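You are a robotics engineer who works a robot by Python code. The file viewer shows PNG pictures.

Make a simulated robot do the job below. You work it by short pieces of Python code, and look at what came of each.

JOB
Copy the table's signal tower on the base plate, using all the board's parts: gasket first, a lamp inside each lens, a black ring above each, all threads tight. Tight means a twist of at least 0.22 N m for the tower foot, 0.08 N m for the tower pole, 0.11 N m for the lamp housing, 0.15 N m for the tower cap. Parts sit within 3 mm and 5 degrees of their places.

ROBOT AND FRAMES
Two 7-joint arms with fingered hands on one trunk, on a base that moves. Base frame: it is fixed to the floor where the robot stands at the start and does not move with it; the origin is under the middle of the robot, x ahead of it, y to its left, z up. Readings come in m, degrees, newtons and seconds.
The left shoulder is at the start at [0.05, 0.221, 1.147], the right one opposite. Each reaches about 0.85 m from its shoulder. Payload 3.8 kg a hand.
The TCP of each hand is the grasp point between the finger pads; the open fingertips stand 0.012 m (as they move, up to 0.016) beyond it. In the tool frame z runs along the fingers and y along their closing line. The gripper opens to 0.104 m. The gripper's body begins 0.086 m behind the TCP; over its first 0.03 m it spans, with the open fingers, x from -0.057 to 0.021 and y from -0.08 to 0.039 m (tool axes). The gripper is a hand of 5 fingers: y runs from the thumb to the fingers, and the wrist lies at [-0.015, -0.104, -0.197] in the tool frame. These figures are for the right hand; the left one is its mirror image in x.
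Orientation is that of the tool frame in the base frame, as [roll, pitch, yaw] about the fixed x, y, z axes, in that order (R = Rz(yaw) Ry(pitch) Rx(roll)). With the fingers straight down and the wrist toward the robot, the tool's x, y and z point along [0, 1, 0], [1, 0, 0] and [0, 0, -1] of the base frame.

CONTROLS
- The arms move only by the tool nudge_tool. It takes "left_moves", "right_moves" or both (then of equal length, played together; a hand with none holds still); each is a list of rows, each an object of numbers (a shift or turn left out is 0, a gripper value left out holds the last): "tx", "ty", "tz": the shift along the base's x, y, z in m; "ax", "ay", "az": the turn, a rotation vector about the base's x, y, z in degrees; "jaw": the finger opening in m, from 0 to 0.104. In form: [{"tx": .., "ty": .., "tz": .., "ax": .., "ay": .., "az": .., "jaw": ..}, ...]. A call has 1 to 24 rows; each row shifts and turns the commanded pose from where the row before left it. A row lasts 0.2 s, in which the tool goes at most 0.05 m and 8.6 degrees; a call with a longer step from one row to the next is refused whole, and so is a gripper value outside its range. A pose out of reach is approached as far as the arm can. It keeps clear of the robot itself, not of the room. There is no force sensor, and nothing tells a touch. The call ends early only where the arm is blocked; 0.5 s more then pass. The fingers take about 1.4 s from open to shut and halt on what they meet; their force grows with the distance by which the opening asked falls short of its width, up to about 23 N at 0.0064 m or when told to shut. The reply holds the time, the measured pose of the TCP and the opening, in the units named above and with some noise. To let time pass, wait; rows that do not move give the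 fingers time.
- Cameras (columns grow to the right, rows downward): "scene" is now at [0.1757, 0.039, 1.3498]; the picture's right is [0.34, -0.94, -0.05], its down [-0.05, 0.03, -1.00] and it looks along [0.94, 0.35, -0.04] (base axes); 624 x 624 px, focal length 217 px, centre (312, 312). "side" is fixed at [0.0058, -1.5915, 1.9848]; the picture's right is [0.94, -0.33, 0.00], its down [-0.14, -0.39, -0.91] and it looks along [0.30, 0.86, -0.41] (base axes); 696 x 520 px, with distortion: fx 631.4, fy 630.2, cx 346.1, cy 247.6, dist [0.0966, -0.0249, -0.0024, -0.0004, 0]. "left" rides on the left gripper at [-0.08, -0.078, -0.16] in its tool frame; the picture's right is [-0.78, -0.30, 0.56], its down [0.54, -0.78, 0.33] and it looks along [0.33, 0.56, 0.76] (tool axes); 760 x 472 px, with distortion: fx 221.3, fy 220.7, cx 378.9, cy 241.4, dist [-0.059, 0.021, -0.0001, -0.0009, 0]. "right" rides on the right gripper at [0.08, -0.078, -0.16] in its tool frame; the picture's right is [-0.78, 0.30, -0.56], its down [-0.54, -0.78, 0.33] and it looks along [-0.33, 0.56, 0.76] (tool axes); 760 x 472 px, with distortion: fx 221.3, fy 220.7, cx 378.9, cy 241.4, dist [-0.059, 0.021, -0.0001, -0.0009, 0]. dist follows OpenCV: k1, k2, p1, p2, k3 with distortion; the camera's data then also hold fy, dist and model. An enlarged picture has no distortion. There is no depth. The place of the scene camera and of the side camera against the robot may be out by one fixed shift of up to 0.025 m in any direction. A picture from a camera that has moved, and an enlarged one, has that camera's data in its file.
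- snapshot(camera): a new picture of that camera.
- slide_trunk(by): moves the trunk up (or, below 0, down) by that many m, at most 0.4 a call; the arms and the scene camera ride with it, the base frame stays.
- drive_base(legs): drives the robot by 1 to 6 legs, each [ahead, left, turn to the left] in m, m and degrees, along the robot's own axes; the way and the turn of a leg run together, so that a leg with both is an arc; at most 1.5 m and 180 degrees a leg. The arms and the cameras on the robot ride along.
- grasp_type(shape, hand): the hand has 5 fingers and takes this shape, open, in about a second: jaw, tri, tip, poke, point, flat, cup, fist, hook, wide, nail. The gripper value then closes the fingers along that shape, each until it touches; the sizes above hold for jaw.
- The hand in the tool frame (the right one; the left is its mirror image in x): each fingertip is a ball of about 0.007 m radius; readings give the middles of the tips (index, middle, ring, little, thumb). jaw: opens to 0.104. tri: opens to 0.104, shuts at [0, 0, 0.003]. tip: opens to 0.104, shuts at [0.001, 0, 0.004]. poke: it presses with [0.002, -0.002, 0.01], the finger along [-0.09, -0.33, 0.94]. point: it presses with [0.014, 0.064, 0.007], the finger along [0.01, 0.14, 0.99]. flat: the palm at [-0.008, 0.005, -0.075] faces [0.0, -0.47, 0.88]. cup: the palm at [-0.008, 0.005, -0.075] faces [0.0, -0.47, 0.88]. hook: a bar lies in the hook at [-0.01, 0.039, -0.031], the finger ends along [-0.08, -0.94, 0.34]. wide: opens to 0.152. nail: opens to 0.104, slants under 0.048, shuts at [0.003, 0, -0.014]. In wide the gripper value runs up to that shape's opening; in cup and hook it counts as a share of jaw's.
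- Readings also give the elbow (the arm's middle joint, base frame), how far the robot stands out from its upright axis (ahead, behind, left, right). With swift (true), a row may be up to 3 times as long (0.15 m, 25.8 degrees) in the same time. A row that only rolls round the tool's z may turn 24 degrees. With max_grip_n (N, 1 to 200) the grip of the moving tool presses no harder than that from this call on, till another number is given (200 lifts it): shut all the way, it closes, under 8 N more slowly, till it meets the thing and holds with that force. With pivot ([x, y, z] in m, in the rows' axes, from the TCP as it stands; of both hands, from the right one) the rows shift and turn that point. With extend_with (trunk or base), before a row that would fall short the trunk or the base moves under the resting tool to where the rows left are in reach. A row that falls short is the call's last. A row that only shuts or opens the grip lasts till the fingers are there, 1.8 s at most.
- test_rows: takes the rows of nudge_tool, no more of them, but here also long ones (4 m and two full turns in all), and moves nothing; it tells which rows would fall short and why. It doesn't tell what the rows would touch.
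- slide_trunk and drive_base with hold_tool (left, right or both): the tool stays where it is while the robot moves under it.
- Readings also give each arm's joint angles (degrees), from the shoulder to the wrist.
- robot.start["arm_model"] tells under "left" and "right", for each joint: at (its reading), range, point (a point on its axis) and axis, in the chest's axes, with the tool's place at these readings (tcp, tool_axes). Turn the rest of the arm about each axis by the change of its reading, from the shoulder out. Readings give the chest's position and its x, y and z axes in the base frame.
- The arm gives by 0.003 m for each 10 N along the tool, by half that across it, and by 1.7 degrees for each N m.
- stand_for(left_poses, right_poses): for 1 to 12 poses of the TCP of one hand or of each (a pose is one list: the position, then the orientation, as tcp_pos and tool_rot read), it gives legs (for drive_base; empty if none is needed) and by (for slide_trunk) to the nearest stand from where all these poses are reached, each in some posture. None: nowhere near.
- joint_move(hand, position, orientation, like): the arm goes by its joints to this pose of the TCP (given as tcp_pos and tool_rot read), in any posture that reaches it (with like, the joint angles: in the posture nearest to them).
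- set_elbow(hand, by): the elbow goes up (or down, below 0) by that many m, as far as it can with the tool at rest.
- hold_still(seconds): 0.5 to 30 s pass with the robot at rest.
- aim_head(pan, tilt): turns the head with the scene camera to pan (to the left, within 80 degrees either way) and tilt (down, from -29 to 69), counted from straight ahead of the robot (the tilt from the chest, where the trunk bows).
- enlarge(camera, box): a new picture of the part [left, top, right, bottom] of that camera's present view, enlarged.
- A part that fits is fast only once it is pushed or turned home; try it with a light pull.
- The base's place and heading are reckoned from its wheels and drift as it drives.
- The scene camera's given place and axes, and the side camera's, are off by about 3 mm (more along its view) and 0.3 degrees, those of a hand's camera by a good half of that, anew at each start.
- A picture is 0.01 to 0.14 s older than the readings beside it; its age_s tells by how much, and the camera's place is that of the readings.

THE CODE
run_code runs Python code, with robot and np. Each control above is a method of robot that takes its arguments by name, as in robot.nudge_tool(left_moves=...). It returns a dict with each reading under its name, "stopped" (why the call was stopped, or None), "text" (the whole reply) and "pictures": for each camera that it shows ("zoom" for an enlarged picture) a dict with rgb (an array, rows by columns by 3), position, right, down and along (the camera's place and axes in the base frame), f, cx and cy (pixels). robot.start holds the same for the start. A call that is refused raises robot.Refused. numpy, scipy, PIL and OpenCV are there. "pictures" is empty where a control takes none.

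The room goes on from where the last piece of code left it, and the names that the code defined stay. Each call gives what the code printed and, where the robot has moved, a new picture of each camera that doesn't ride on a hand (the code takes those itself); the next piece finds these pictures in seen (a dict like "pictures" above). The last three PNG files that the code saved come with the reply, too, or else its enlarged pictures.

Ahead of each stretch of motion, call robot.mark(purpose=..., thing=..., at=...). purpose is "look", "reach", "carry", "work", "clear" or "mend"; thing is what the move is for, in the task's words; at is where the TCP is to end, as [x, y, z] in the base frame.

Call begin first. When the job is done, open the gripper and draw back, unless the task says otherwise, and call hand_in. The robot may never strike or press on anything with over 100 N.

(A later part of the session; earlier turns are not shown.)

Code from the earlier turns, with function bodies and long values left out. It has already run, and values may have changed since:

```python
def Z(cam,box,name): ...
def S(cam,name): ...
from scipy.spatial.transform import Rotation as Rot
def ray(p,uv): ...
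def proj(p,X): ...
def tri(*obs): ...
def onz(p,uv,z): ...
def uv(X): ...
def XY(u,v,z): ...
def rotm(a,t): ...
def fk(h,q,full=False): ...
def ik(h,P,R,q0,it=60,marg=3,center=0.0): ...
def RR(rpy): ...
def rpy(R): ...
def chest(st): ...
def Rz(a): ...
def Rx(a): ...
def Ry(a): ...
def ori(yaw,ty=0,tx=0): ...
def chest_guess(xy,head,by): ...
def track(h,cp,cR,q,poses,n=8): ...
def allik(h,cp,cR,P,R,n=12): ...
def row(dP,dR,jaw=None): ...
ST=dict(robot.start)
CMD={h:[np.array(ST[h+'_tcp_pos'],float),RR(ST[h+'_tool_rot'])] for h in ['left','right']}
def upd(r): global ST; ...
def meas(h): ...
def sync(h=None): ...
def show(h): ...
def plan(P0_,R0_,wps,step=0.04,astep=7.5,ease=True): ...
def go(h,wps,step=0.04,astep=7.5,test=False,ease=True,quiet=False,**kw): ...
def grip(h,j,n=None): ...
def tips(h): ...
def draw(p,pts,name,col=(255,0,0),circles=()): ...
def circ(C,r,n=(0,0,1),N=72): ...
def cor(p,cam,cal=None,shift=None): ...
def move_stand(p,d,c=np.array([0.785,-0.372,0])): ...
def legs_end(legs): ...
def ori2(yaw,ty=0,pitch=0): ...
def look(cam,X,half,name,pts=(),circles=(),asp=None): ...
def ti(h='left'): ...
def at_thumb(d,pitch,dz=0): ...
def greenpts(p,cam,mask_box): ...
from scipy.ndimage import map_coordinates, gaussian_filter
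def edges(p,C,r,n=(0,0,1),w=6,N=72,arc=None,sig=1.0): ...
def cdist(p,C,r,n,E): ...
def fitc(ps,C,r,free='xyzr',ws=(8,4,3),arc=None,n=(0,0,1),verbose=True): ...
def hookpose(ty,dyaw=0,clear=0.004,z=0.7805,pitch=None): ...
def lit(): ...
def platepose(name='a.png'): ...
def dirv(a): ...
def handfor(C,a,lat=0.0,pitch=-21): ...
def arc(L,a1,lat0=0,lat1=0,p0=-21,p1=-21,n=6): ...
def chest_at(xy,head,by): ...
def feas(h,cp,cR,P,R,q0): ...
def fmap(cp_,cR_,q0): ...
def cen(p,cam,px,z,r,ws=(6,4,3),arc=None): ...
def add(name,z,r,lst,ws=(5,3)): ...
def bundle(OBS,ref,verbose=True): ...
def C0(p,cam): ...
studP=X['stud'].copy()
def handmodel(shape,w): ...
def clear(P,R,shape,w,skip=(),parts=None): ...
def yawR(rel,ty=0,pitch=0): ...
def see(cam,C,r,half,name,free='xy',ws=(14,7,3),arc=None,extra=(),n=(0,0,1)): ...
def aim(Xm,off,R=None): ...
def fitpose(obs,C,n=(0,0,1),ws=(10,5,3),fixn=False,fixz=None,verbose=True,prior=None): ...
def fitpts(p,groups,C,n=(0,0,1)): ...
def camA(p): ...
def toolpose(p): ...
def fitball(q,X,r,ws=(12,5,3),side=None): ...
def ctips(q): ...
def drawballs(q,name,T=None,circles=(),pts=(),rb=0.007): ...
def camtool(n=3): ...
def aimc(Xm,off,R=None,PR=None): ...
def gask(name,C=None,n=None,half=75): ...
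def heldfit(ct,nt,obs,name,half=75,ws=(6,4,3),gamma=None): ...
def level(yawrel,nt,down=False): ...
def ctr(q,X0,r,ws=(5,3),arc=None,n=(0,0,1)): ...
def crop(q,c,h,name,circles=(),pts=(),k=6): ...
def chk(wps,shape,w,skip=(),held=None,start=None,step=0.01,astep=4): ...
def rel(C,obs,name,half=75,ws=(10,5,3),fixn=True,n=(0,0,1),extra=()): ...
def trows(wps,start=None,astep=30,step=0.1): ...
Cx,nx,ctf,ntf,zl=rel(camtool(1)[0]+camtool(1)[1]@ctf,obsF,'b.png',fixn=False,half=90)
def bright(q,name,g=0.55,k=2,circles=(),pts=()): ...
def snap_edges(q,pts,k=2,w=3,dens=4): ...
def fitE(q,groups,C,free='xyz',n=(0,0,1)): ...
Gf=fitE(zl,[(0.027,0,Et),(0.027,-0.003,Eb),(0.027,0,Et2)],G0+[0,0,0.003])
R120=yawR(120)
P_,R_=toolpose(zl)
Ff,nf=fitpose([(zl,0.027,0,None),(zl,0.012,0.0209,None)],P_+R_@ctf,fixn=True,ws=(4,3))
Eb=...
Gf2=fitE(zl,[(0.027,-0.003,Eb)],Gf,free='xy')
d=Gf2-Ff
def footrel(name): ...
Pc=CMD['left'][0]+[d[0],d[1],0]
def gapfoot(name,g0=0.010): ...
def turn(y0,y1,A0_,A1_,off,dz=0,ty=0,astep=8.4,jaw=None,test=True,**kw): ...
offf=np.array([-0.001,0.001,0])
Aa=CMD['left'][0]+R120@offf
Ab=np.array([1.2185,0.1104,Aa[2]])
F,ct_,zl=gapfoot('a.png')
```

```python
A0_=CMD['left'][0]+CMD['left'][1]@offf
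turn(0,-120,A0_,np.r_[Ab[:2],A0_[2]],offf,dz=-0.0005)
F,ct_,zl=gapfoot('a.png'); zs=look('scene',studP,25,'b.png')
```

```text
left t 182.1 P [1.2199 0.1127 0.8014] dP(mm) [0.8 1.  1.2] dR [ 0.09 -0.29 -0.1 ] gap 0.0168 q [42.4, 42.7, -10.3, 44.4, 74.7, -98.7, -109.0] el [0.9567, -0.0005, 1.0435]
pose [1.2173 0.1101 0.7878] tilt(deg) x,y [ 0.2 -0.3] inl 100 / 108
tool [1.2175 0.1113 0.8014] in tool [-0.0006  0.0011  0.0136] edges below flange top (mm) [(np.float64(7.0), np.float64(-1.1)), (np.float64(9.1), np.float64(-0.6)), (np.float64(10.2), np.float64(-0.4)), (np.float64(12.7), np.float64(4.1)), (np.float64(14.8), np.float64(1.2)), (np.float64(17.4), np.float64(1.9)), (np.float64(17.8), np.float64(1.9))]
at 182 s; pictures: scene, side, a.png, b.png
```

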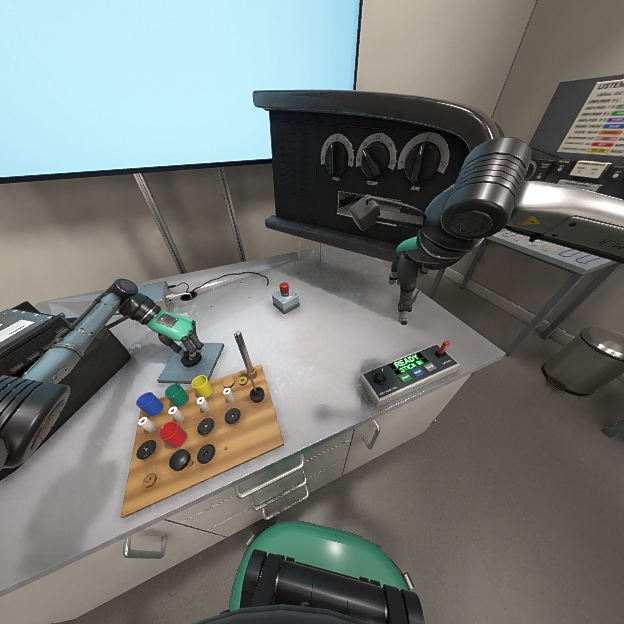

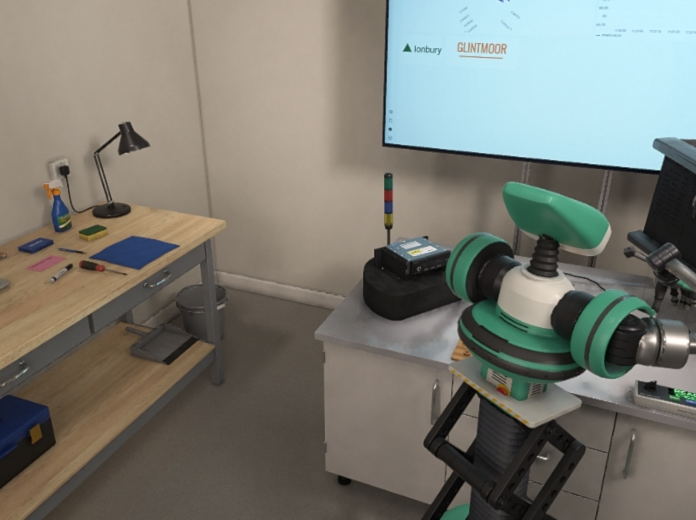

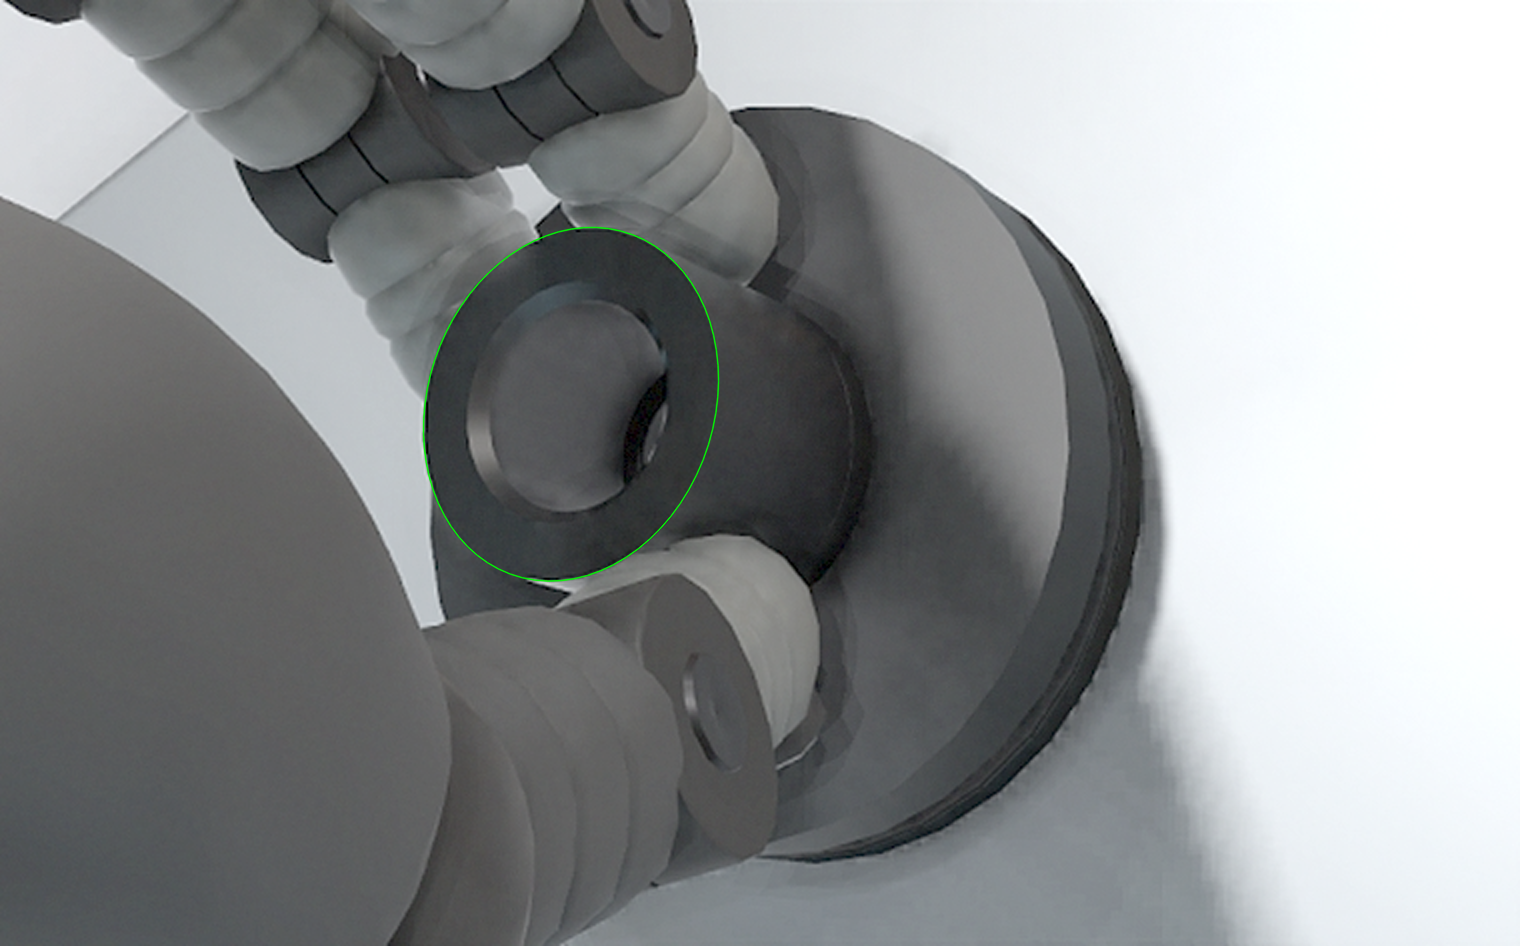

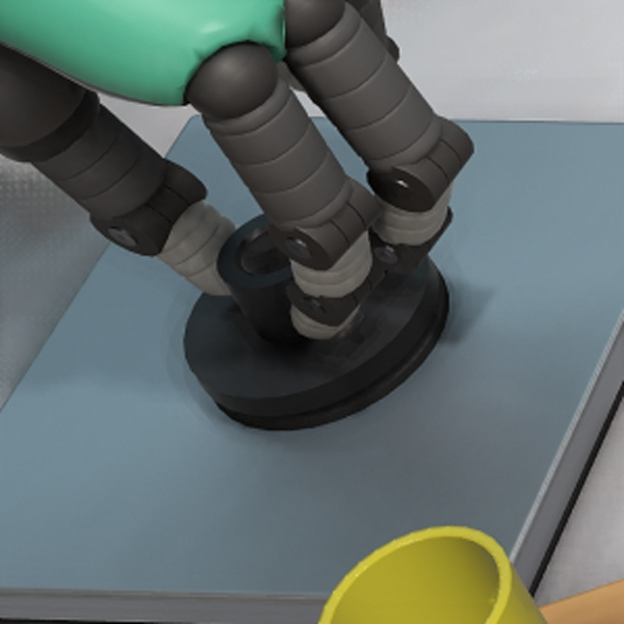

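```python
def rollrows(h,deg,per):
    """rows of pure roll about the vertical tool axis, soft at both ends"""
    n=int(np.ceil(abs(deg)/per+1)); w=np.ones(n); w[0]=w[-1]=0.5; w*=deg/w.sum()
    return [dict(az=float(a)) for a in w]
def play(rows,h='left',quiet=True,**kw):
    for i in range(0,len(rows),24):
        t=robot.test_rows(**{h+'_moves':rows[i:i+24]})['text'].split('\n')[0]
        if 'every row' not in t: raise RuntimeError(t)
        r=upd(robot.nudge_tool(**{h+'_moves':rows[i:i+24]},**kw))
        if r.get('stopped'): sync(h); show(h); print(r['text']); raise RuntimeError('stopped')
        for w in rows[i:i+24]:
            CMD[h]=[CMD[h][0]+[w.get('tx',0),w.get('ty',0),w.get('tz',0)],Rot.from_rotvec(np.radians([w.get('ax',0),w.get('ay',0),w.get('az',0)])).as_matrix()@CMD[h][1]]
    if not quiet: show(h)
def T(d,**k): return dict(tx=float(d[0]),ty=float(d[1]),tz=float(d[2]),**k)
def windback(deg,Pend,jopen,lift=0.003,per=22):
    P0=CMD['left'][0]; d=Pend-P0
    rows=[dict(jaw=jopen),T([d[0]/2,d[1]/2,lift])]+rollrows('left',deg,per)+[T([d[0]/2,d[1]/2,0]),T([0,0,d[2]-lift])]
    play(rows)
zA=CMD['left'][0][2]; print(zA)
Aa=np.r_[Aa[:2],zA+0.0002]
windback(240,Aa-R120@offf,0.04)
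grip('left',0.010,15)
F,ct_,zl=gapfoot('a.png')
```

```text
0.8002
left t 188.2 P [1.2211 0.1107 0.8001] dP(mm) [-0.   2.1 -0.3] dR [-0.04 -0.2  -0.  ] gap 0.0196 q [48.9, 7.6, 23.3, 49.4, -41.2, -115.1, 122.5] el [1.0592, -0.1259, 1.0101]
tips [[-0.0083, 0.0146, 0.0041], [0.0089, 0.0164, 0.0031], [0.0252, -0.0064, -0.0612], [0.0352, -0.0082, -0.0669], [0.0005, -0.015, 0.0022]]
pose [1.2232 0.1161 0.7948] tilt(deg) x,y [-0.8  1.5] inl 44 / 105
tool [1.2187 0.1129 0.7995] in tool [-0.0041 -0.0037  0.0047] edges below flange top (mm) [(np.float64(2.5), np.float64(0.4)), (np.float64(2.9), np.float64(0.5)), (np.float64(4.5), np.float64(-1.2)), (np.float64(5.9), np.float64(1.3)), (np.float64(6.7), np.float64(2.7)), (np.float64(6.9), np.float64(2.7)), (np.float64(8.0), np.float64(0.9)), (np.float64(8.7), np.float64(0.8)), (np.float64(9.0), np.float64(0.8)), (np.float64(9.4), np.float64(0.8)), (np.float64(10.4), np.float64(0.9)), (np.float64(10.6), np.float64(0.9)), (np.float64(11.2), np.float64(0.8)), (np.float64(11.5), np.float64(0.8)), (np.float64(12.5), np.float64(0.4)), (np.float64(12.8), np.float64(0.5))]
at 188 s; pictures: scene, side, a.png
```

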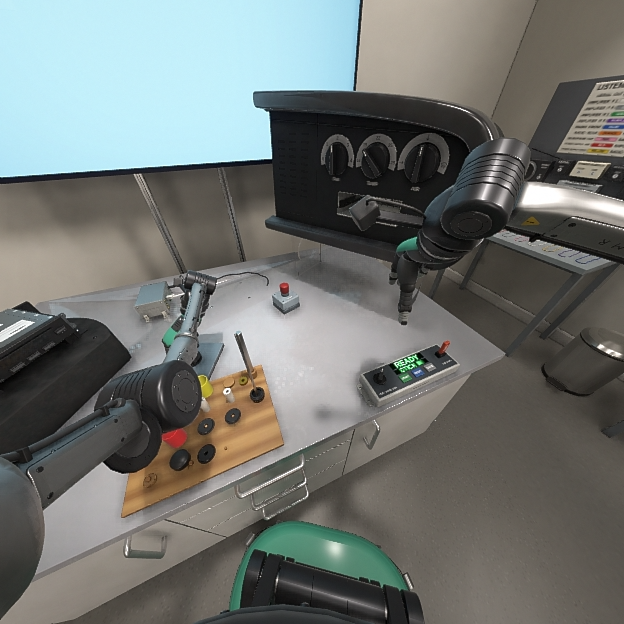

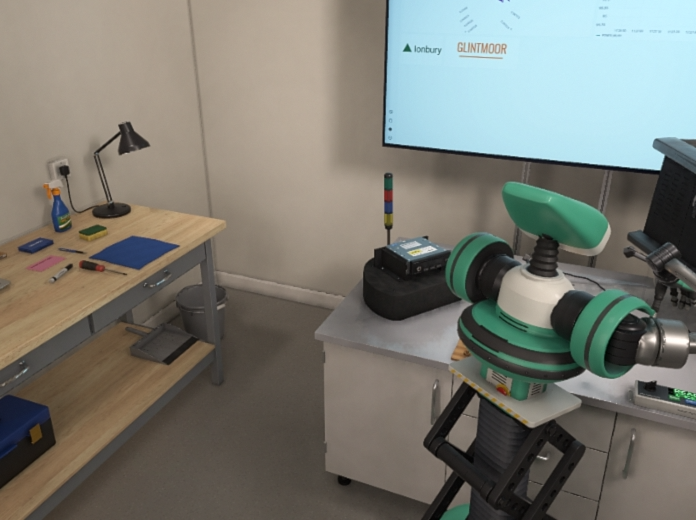

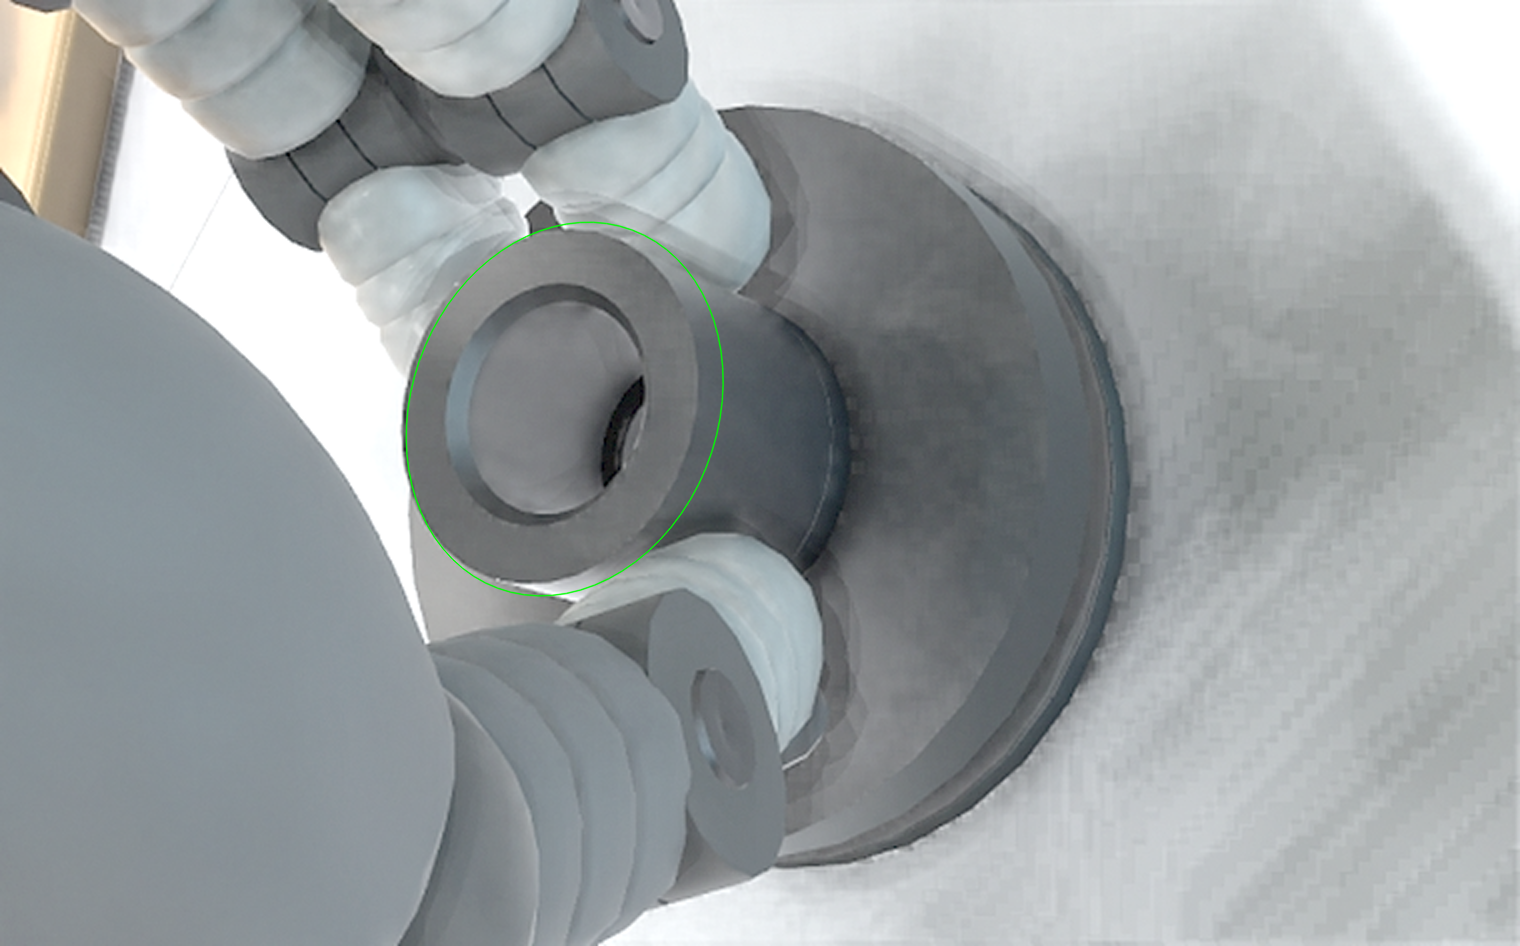

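```python
def gradimg(q,sig=1.2):
    k='_gr%g'%sig
    if k not in q:
        im=np.log(q['rgb'].astype(float)+12); im=gaussian_filter(im,(sig,sig,0)); q[k]=(np.gradient(im,axis=1),np.gradient(im,axis=0))
    return q[k]
def projN(q,X):
    d=X-np.array(q['position']); z=d@np.array(q['along']); return np.stack([q['f']*(d@np.array(q['right']))/z+q['cx'],q['f']*(d@np.array(q['down']))/z+q['cy']],-1)
def search(q,obs,C,n=(0,0,1),lat=0.004,dep=0.004,cap=0.05):
    """coarse search for the centre that puts most of the circles on edges (enlarged pictures only)"""
    C=np.array(C,float); n=np.array(n,float); n/=np.linalg.norm(n); v=C-np.array(q['position']); D=np.linalg.norm(v); v/=D
    a=np.cross(v,q['down']); a/=np.linalg.norm(a); b=np.cross(v,a); Xs=[];Ns=[]
    for r,o,arc in obs:
        X=circ(C+o*n,r,n,60); p=projN(q,X); t=np.roll(p,-1,0)-np.roll(p,1,0); nr=np.stack([t[:,1],-t[:,0]],1); nr/=np.linalg.norm(nr,axis=1)[:,None]
        w=-v+n*(v@n); w/=np.linalg.norm(w); c=((X-C-o*n)@w)/r; m=np.ones(60,bool) if arc is None else (c>0.1 if arc=='near' else c<-0.1)
        Xs.append(X[m]); Ns.append(nr[m])
    X=np.concatenate(Xs); N=np.concatenate(Ns); px=D/q['f']; best=np.zeros(3)
    for sig,la,st,de,sd in ((1.8,lat,1.5*px,dep,0.001),(1.0,2.5*px,0.5*px,0.0015,0.0003)):
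        gx,gy=gradimg(q,sig); H,W=gx.shape[:2]
        g=np.arange(-la,la+1e-9,st); dd=np.arange(-de,de+1e-9,sd) if dep>0 else np.array([0.])
        sc=[]
        for d_ in dd:
            S_=best+g[:,None,None]*a+g[None,:,None]*b+d_*v; p=projN(q,X[None,None]+S_[:,:,None]); ix=np.clip(p[...,0].astype(int),0,W-1); iy=np.clip(p[...,1].astype(int),0,H-1)
            e=np.linalg.norm(gx[iy,ix]*N[:,0,None]+gy[iy,ix]*N[:,1,None],axis=-1); s=np.tanh(e/cap).mean(-1); i,j=np.unravel_index(s.argmax(),s.shape); sc.append((s[i,j],S_[i,j]))
        s,best=max(sc,key=lambda t:t[0])
    return C+best,s
obsF2=[(0.027,0,None),(0.012,0.0209,None),(0.008,0.0209,None),(0.027,-0.007,'near')]
def gapfoot(name,C0=None):
    P_,R_=camtool(1); zl=cor(look('left',P_+R_@ctf+[0,0,-0.003],60,None),'left'); P_,R_=toolpose(zl)
    F,s=search(zl,obsF2,P_+R_@ctf)
    F,n=fitpose([(zl,0.027,0,None),(zl,0.012,0.0209,None)],F,ws=(3,2),fixn=True)
    v=np.array(zl['position'])-F; a0=np.arctan2(v[1],v[0]); aa=a0+np.radians(np.linspace(-35,35,29)); hs=np.arange(0.002,0.017,0.0001)
    im=gaussian_filter(zl['rgb'].astype(float).mean(2),0.8); prof=[]
    for h in hs:
        q=proj(zl,F+np.stack([0.027*np.cos(aa),0.027*np.sin(aa),-h+0*aa],1)); prof.append(map_coordinates(im,[q[:,1]-.5,q[:,0]-.5],order=1).mean())
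    g=np.gradient(prof); pk=[(round(float(hs[i])*1000,1),round(float(g[i]),1)) for i in range(1,len(g)-1) if abs(g[i])>0.6 and abs(g[i])>=max(abs(g[i-1]),abs(g[i+1]))]
    print('score',round(s,2),'tool',P_,'in tool',R_.T@(F-P_),'edges',pk)
    if name: bright(zl,name,circles=[(F+0.0209*n,0.012,n)])
    return F,R_.T@(F-P_),zl
F,ct_,zl=gapfoot(None)
Aa2=Aa+[0,-0.0005,0]
A0_=CMD['left'][0]+CMD['left'][1]@offf
turn(120,-120,A0_,np.r_[Ab[:2],A0_[2]],offf,dz=-0.001)
F,ct_,zl=gapfoot('a.png'); print(ST['left_fingertips']); zs=look('scene',studP,25,'b.png')
```

```text
pose [1.2174 0.1128 0.7873] tilt(deg) x,y [0. 0.] inl 111 / 116
score 0.82 tool [1.2187 0.1129 0.7995] in tool [0.0004 0.0013 0.0123] edges [(7.0, -0.8), (9.6, 0.9), (10.6, -0.6), (11.5, -1.6), (14.2, 4.2), (15.6, 0.9), (16.1, 0.7), (16.5, 0.7)]
left t 195.2 P [1.2211 0.1123 0.8003] dP(mm) [2.  0.6 0.9] dR [ 0.06 -0.19 -0.5 ] gap 0.0154 q [43.5, 43.2, -13.0, 43.0, 76.4, -98.0, -109.9] el [0.9579, 0.004, 1.0497]
pose [1.2178 0.1105 0.7858] tilt(deg) x,y [0. 0.] inl 106 / 109
score 0.85 tool [1.218  0.1116 0.7992] in tool [-0.0005  0.001   0.0134] edges [(7.0, -1.1), (11.7, 5.0), (15.5, 2.1), (15.8, 2.2), (16.2, 2.3), (16.5, 2.3)]
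[[-0.0098, 0.0138, 0.0046], [0.009, 0.0155, 0.0043], [0.0255, -0.004, -0.0656], [0.037, -0.0057, -0.0711], [-0.0007, -0.0156, 0.0027]]
at 195 s; pictures: scene, side, a.png, b.png
```

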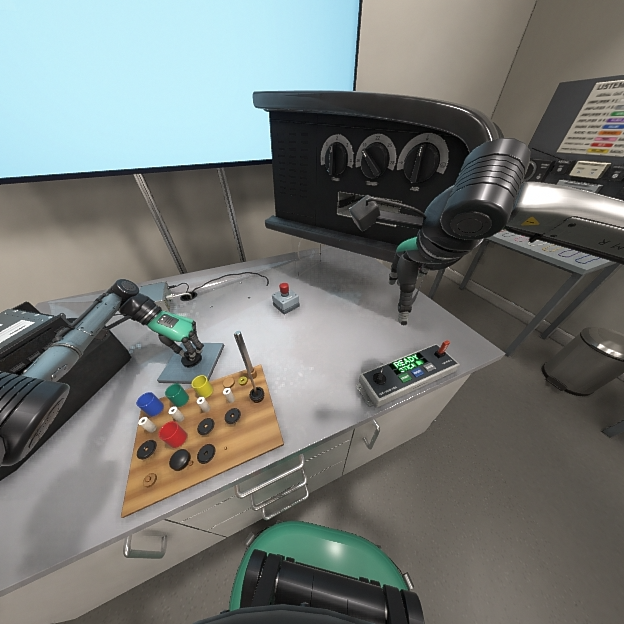

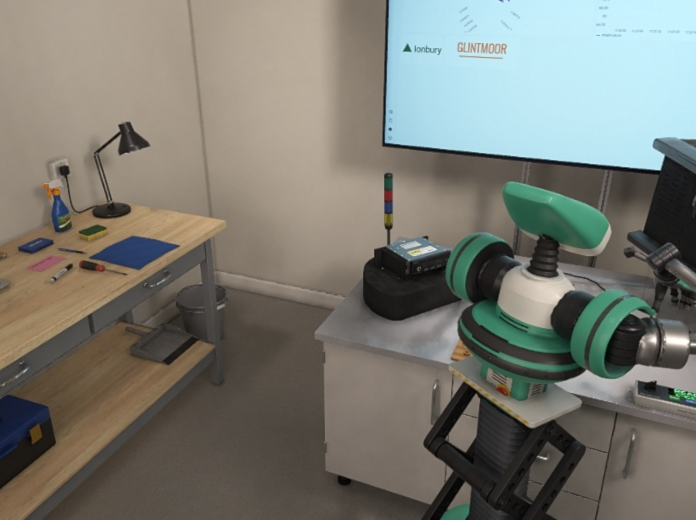

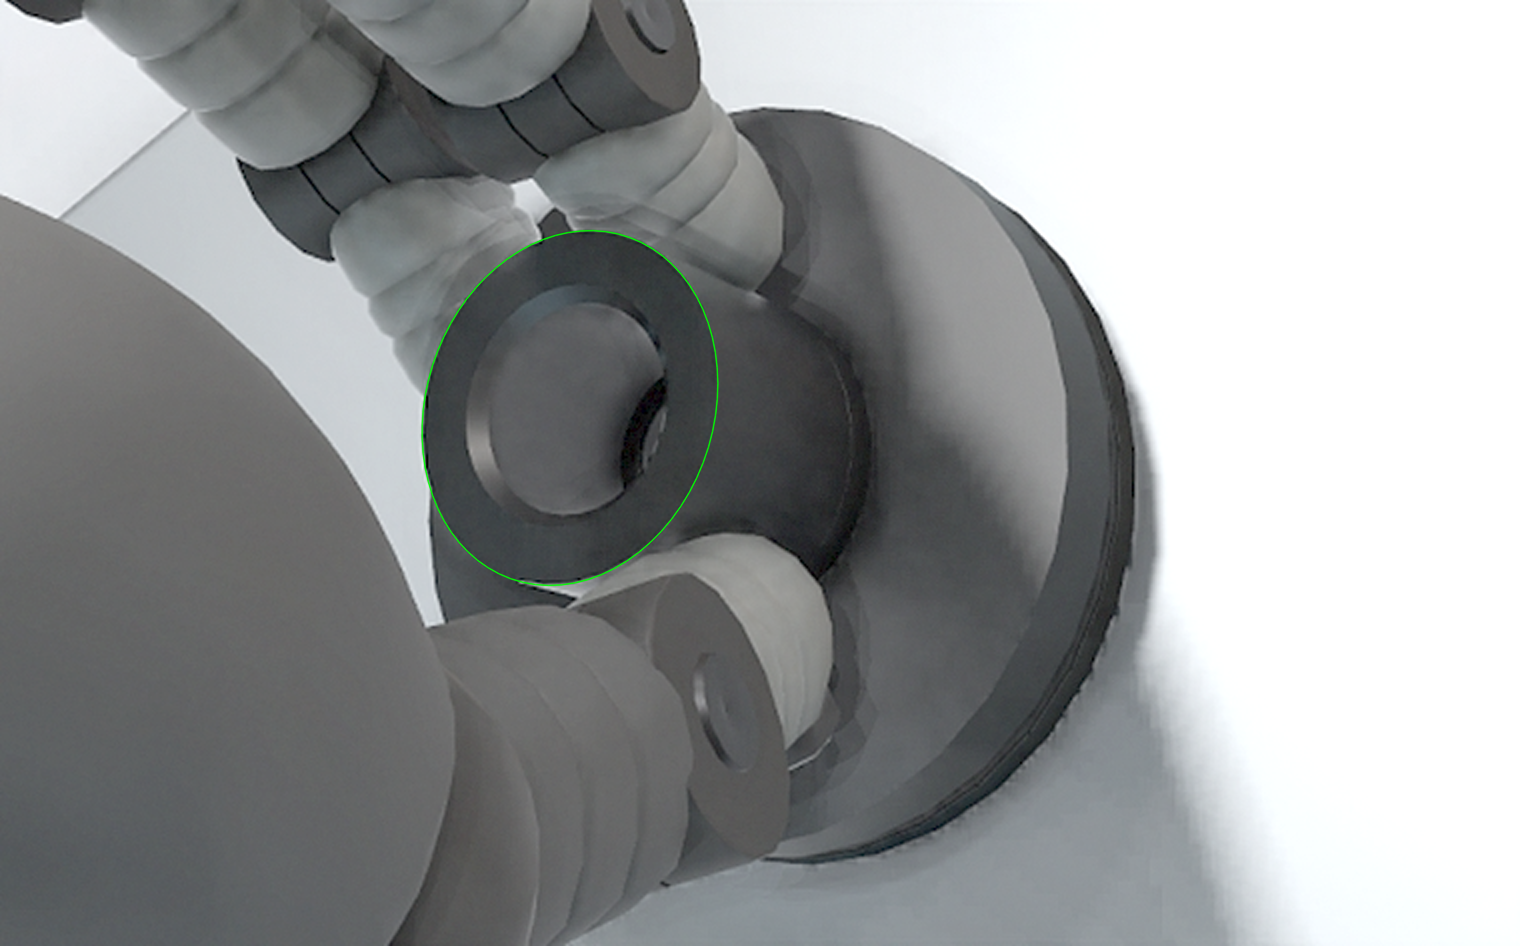

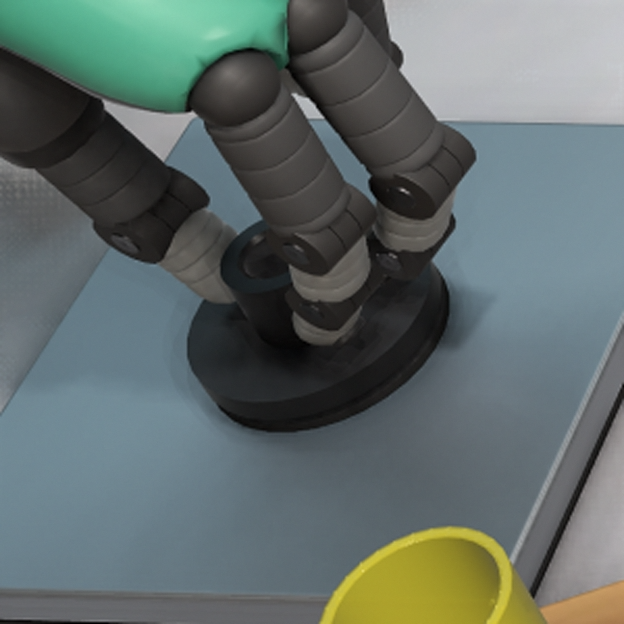

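```python
def stroke(y0,y1,A_s,A_e,off,jopen,jshut,force,pitch=0.0015,lift=0.003,dz0=0.0):
    """from the end of the last stroke: open, wind back to y0, grip, turn to y1"""
    Rc=CMD['left'][1]; z=(CMD['left'][0]+Rc@off)[2]+dz0
    ycur=np.degrees(np.arctan2(Rc[1,1],Rc[0,1]))-47.7; deg=(y0-ycur)%360
    windback(deg,np.r_[A_s[:2],z]-yawR(y0)@off,jopen,lift)
    upd(robot.nudge_tool(left_moves=[dict(jaw=jshut)],max_grip_n=force))
    A0_=CMD['left'][0]+CMD['left'][1]@off
    turn(y0,y1,A0_,np.r_[A_e[:2],A0_[2]],off,dz=pitch*(y1-y0)/360)
    print(ST['left_fingertips'])
Aa=np.array([1.2204,0.1092,0])
stroke(120,-120,Aa,Ab,offf,0.04,0.010,15)
F,ct_,zl=gapfoot('a.png')
stroke(120,-120,Aa,Ab,offf,0.04,0.010,15)
F,ct_,zl=gapfoot('b.png'); zs=look('scene',studP,25,'c.png')
```

```text
left t 208.3 P [1.2189 0.1135 0.7996] dP(mm) [-0.2  1.8  1.2] dR [ 0.19 -0.26 -0.5 ] gap 0.0178 q [43.2, 43.3, -12.6, 43.2, 76.3, -98.2, -109.8] el [0.9584, 0.0023, 1.0455]
[[-0.0091, 0.0153, 0.0041], [0.0093, 0.0161, 0.0045], [0.0262, -0.0054, -0.0652], [0.036, -0.0059, -0.071], [0.0005, -0.0145, 0.0017]]
pose [1.2186 0.1102 0.7867] tilt(deg) x,y [0. 0.] inl 101 / 108
score 0.85 tool [1.218  0.1121 0.8008] in tool [-0.     0.002  0.014] edges [(7.2, -1.4), (10.8, 4.2), (13.5, 2.0), (13.9, 2.2), (14.3, 2.4), (14.6, 2.5), (15.0, 2.5)]
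left t 221.5 P [1.2193 0.1129 0.8018] dP(mm) [0.2 1.2 4.4] dR [-0.32 -0.31 -0.3 ] gap 0.0165 q [43.2, 43.2, -12.4, 43.2, 76.4, -98.4, -109.7] el [0.9581, 0.0026, 1.0488]
[[-0.0087, 0.0154, 0.0038], [0.008, 0.0152, 0.0039], [0.0245, -0.0039, -0.0643], [0.0374, -0.0064, -0.0706], [-0.0002, -0.0152, 0.0027]]
pose [1.2171 0.1102 0.784 ] tilt(deg) x,y [0. 0.] inl 89 / 100
score 0.83 tool [1.2169 0.1115 0.7993] in tool [-0.0002  0.0013  0.0154] edges [(9.8, 3.6), (11.0, 1.0), (11.8, 1.7), (12.2, 1.8), (13.4, 2.6), (13.7, 2.6)]
at 221 s; pictures: scene, side, a.png, b.png, c.png
```

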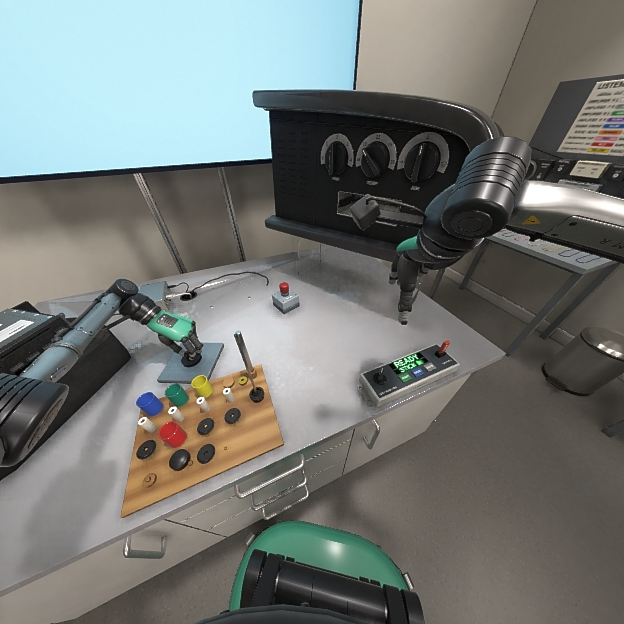

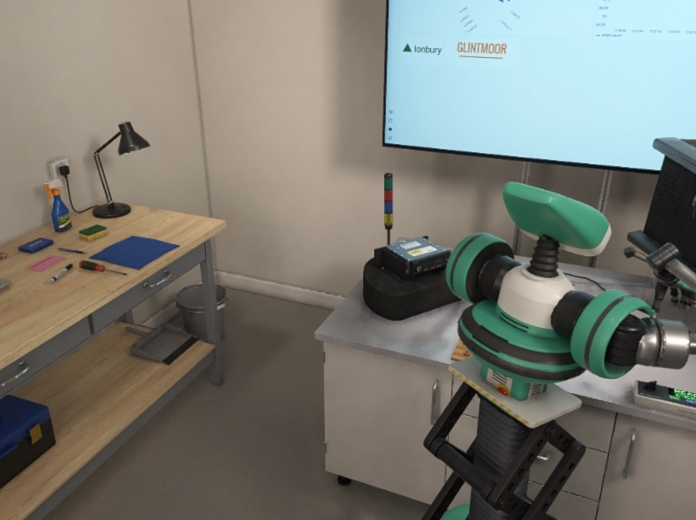

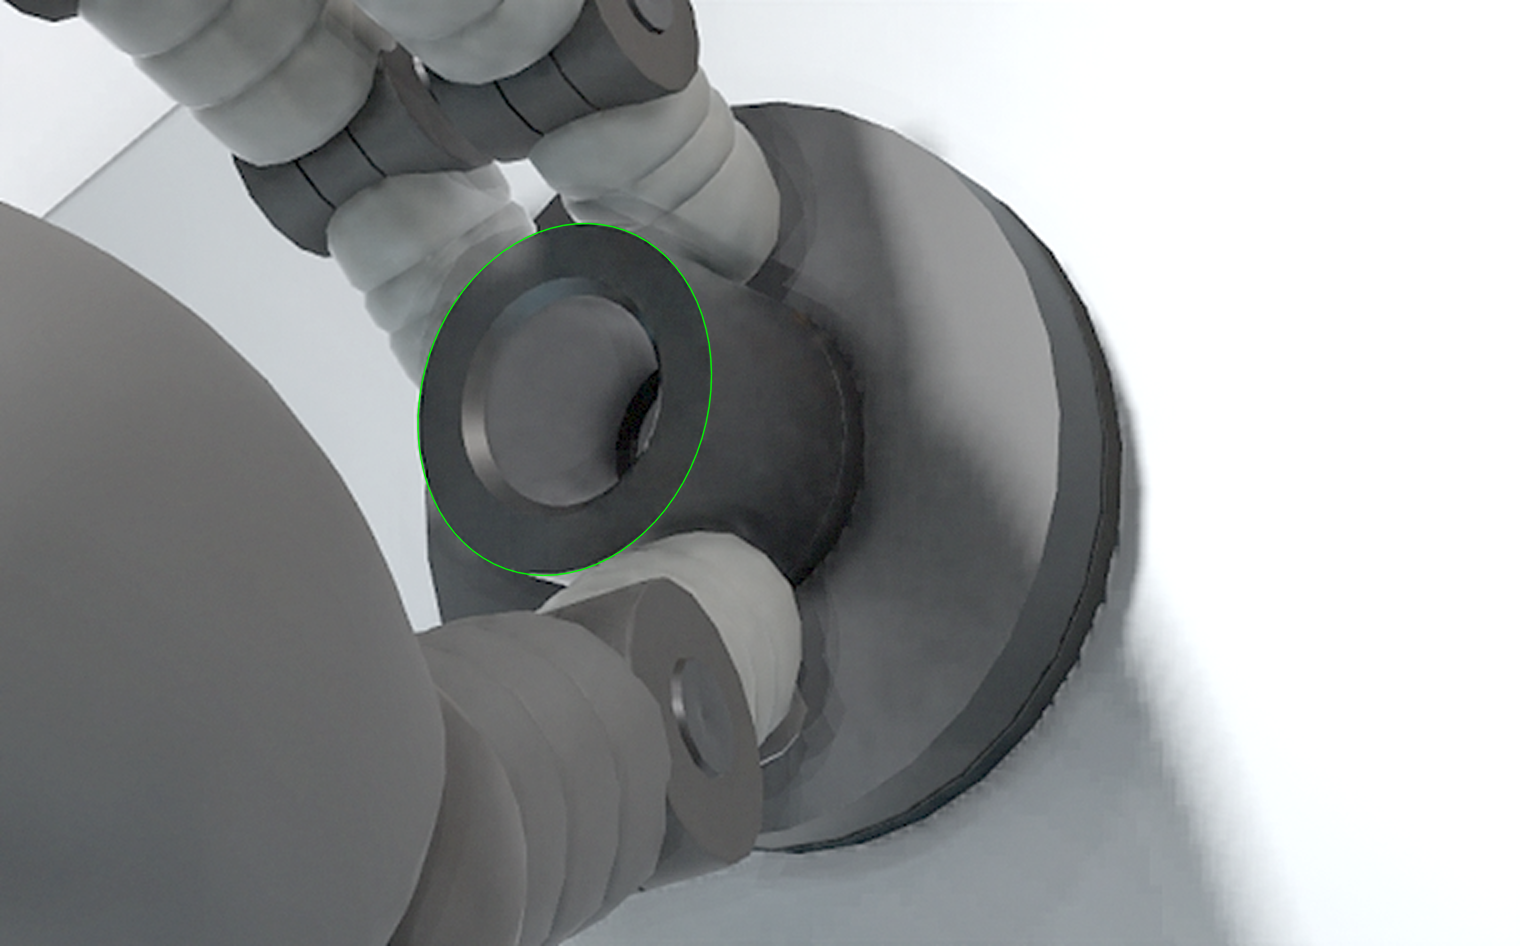

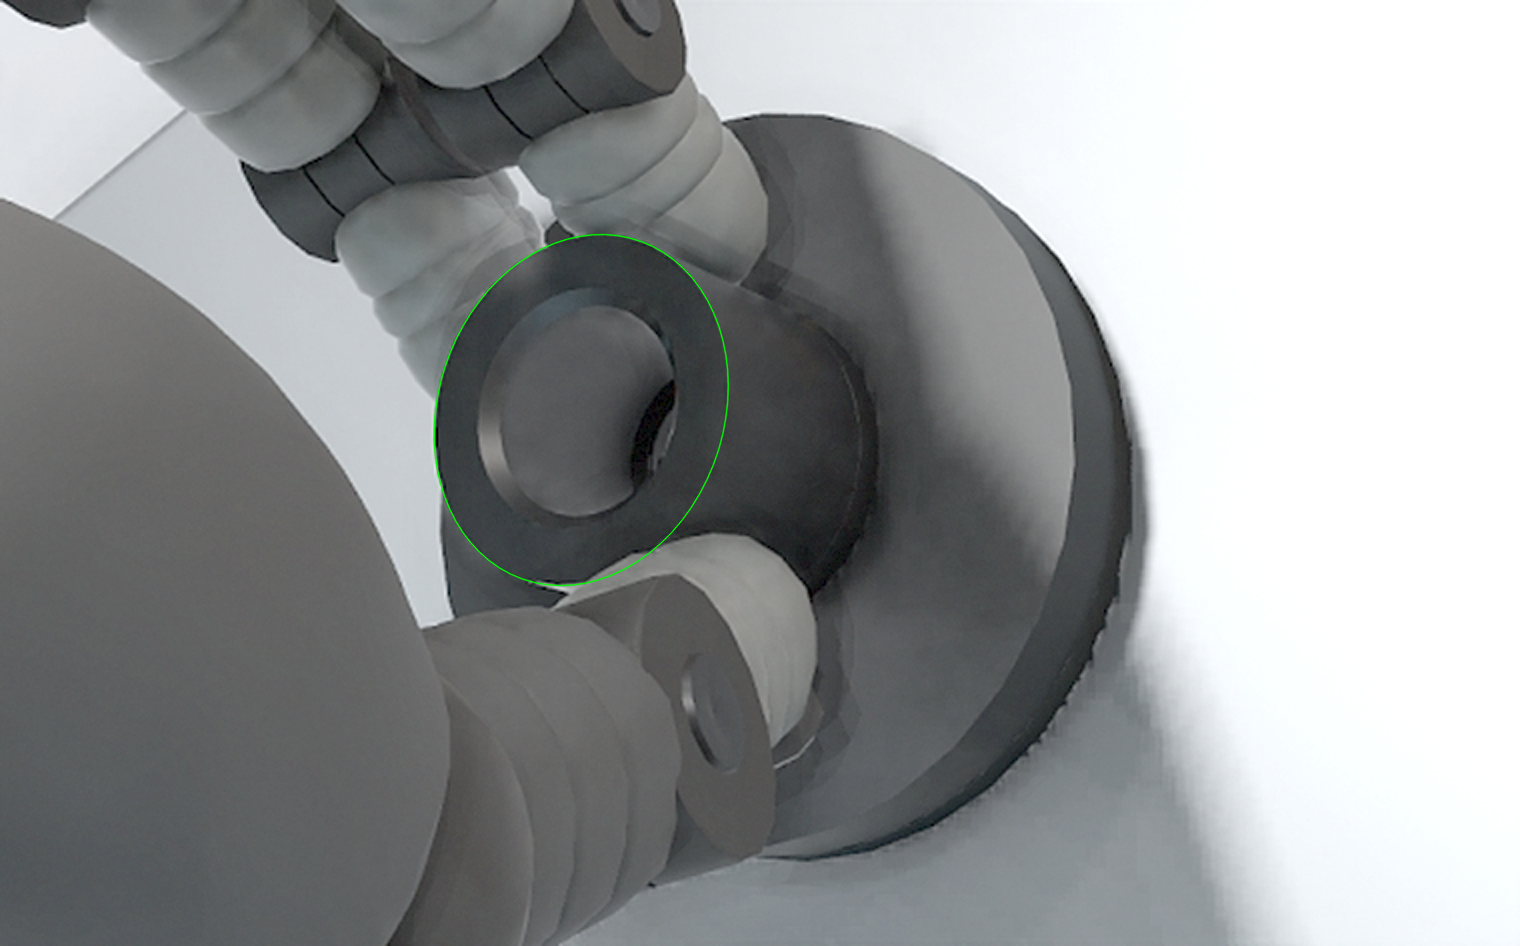

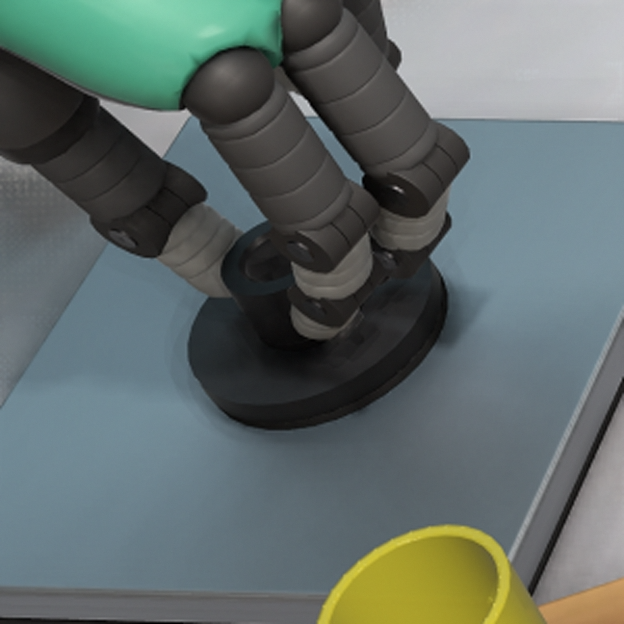

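```python
Am=(Aa+np.r_[Ab[:2],0])/2
def facet(zl,F,r=0.027,N=None):
    """phase of the polygon corners of the flange rim, in world degrees"""
    v=np.array(zl['position'])-F; a0=np.degrees(np.arctan2(v[1],v[0])); aa=a0+np.arange(-50,110,0.25); rs=np.arange(r-0.0012,r+0.0012,0.00002)
    im=gaussian_filter(np.log(zl['rgb'].astype(float)+10),(0.7,0.7,0)); out=[];wt=[]
    for a in np.radians(aa):
        q=projN(zl,F+np.stack([rs*np.cos(a),rs*np.sin(a),0*rs],1)); pr=np.stack([map_coordinates(im[...,c],[q[:,1]-.5,q[:,0]-.5],order=1) for c in range(3)],1)
        g=np.linalg.norm(np.gradient(gaussian_filter(pr,(3,0)),axis=0),axis=1); g2=np.maximum(g-0.6*g.max(),0); out.append((g2*rs).sum()/g2.sum()); wt.append(g.max())
    out=np.array(out); wt=np.minimum(np.array(wt)/np.median(wt),1); out-=gaussian_filter(out,30); out=np.clip(out,-3e-4,3e-4)
    res={n:(wt*out*np.exp(1j*n*np.radians(aa))).sum()/wt.sum() for n in ([N] if N else (16,20,24,28,32,36,40,48))}
    n=max(res,key=lambda k:abs(res[k])); return n,round(float(np.degrees(np.angle(res[n]))/n%(360/n)),1),round(float(abs(res[n]))*1e6,1)
print(facet(zl,F))
stroke(120,0,Aa,Am,offf,0.04,0.008,17)
F,ct_,zl=gapfoot('a.png'); print(facet(zl,F)); zs=look('scene',studP,45,'c.png')
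```

```text
(16, 11.7, 27.3)
left t 231.0 P [1.2179 0.1112 0.801 ] dP(mm) [-0.1  1.5  4.1] dR [ 0.14  0.15 -0.4 ] gap 0.0168 q [3.7, 25.0, 14.6, 101.4, 10.4, -71.2, 24.5] el [0.8452, -0.0983, 0.9366]
[[-0.0085, 0.015, 0.0038], [0.0091, 0.013, 0.0025], [0.0253, -0.0057, -0.066], [0.0365, -0.0055, -0.0704], [-0.0012, -0.0157, 0.0017]]
pose [1.2205 0.1122 0.7853] tilt(deg) x,y [0. 0.] inl 106 / 116
score 0.83 tool [1.2194 0.1121 0.8014] in tool [-0.0007  0.0008  0.0161] edges [(7.0, 0.7), (7.7, -0.8), (10.1, 9.1)]
(32, 7.8, 24.1)
at 231 s; pictures: scene, side, a.png, c.png
```

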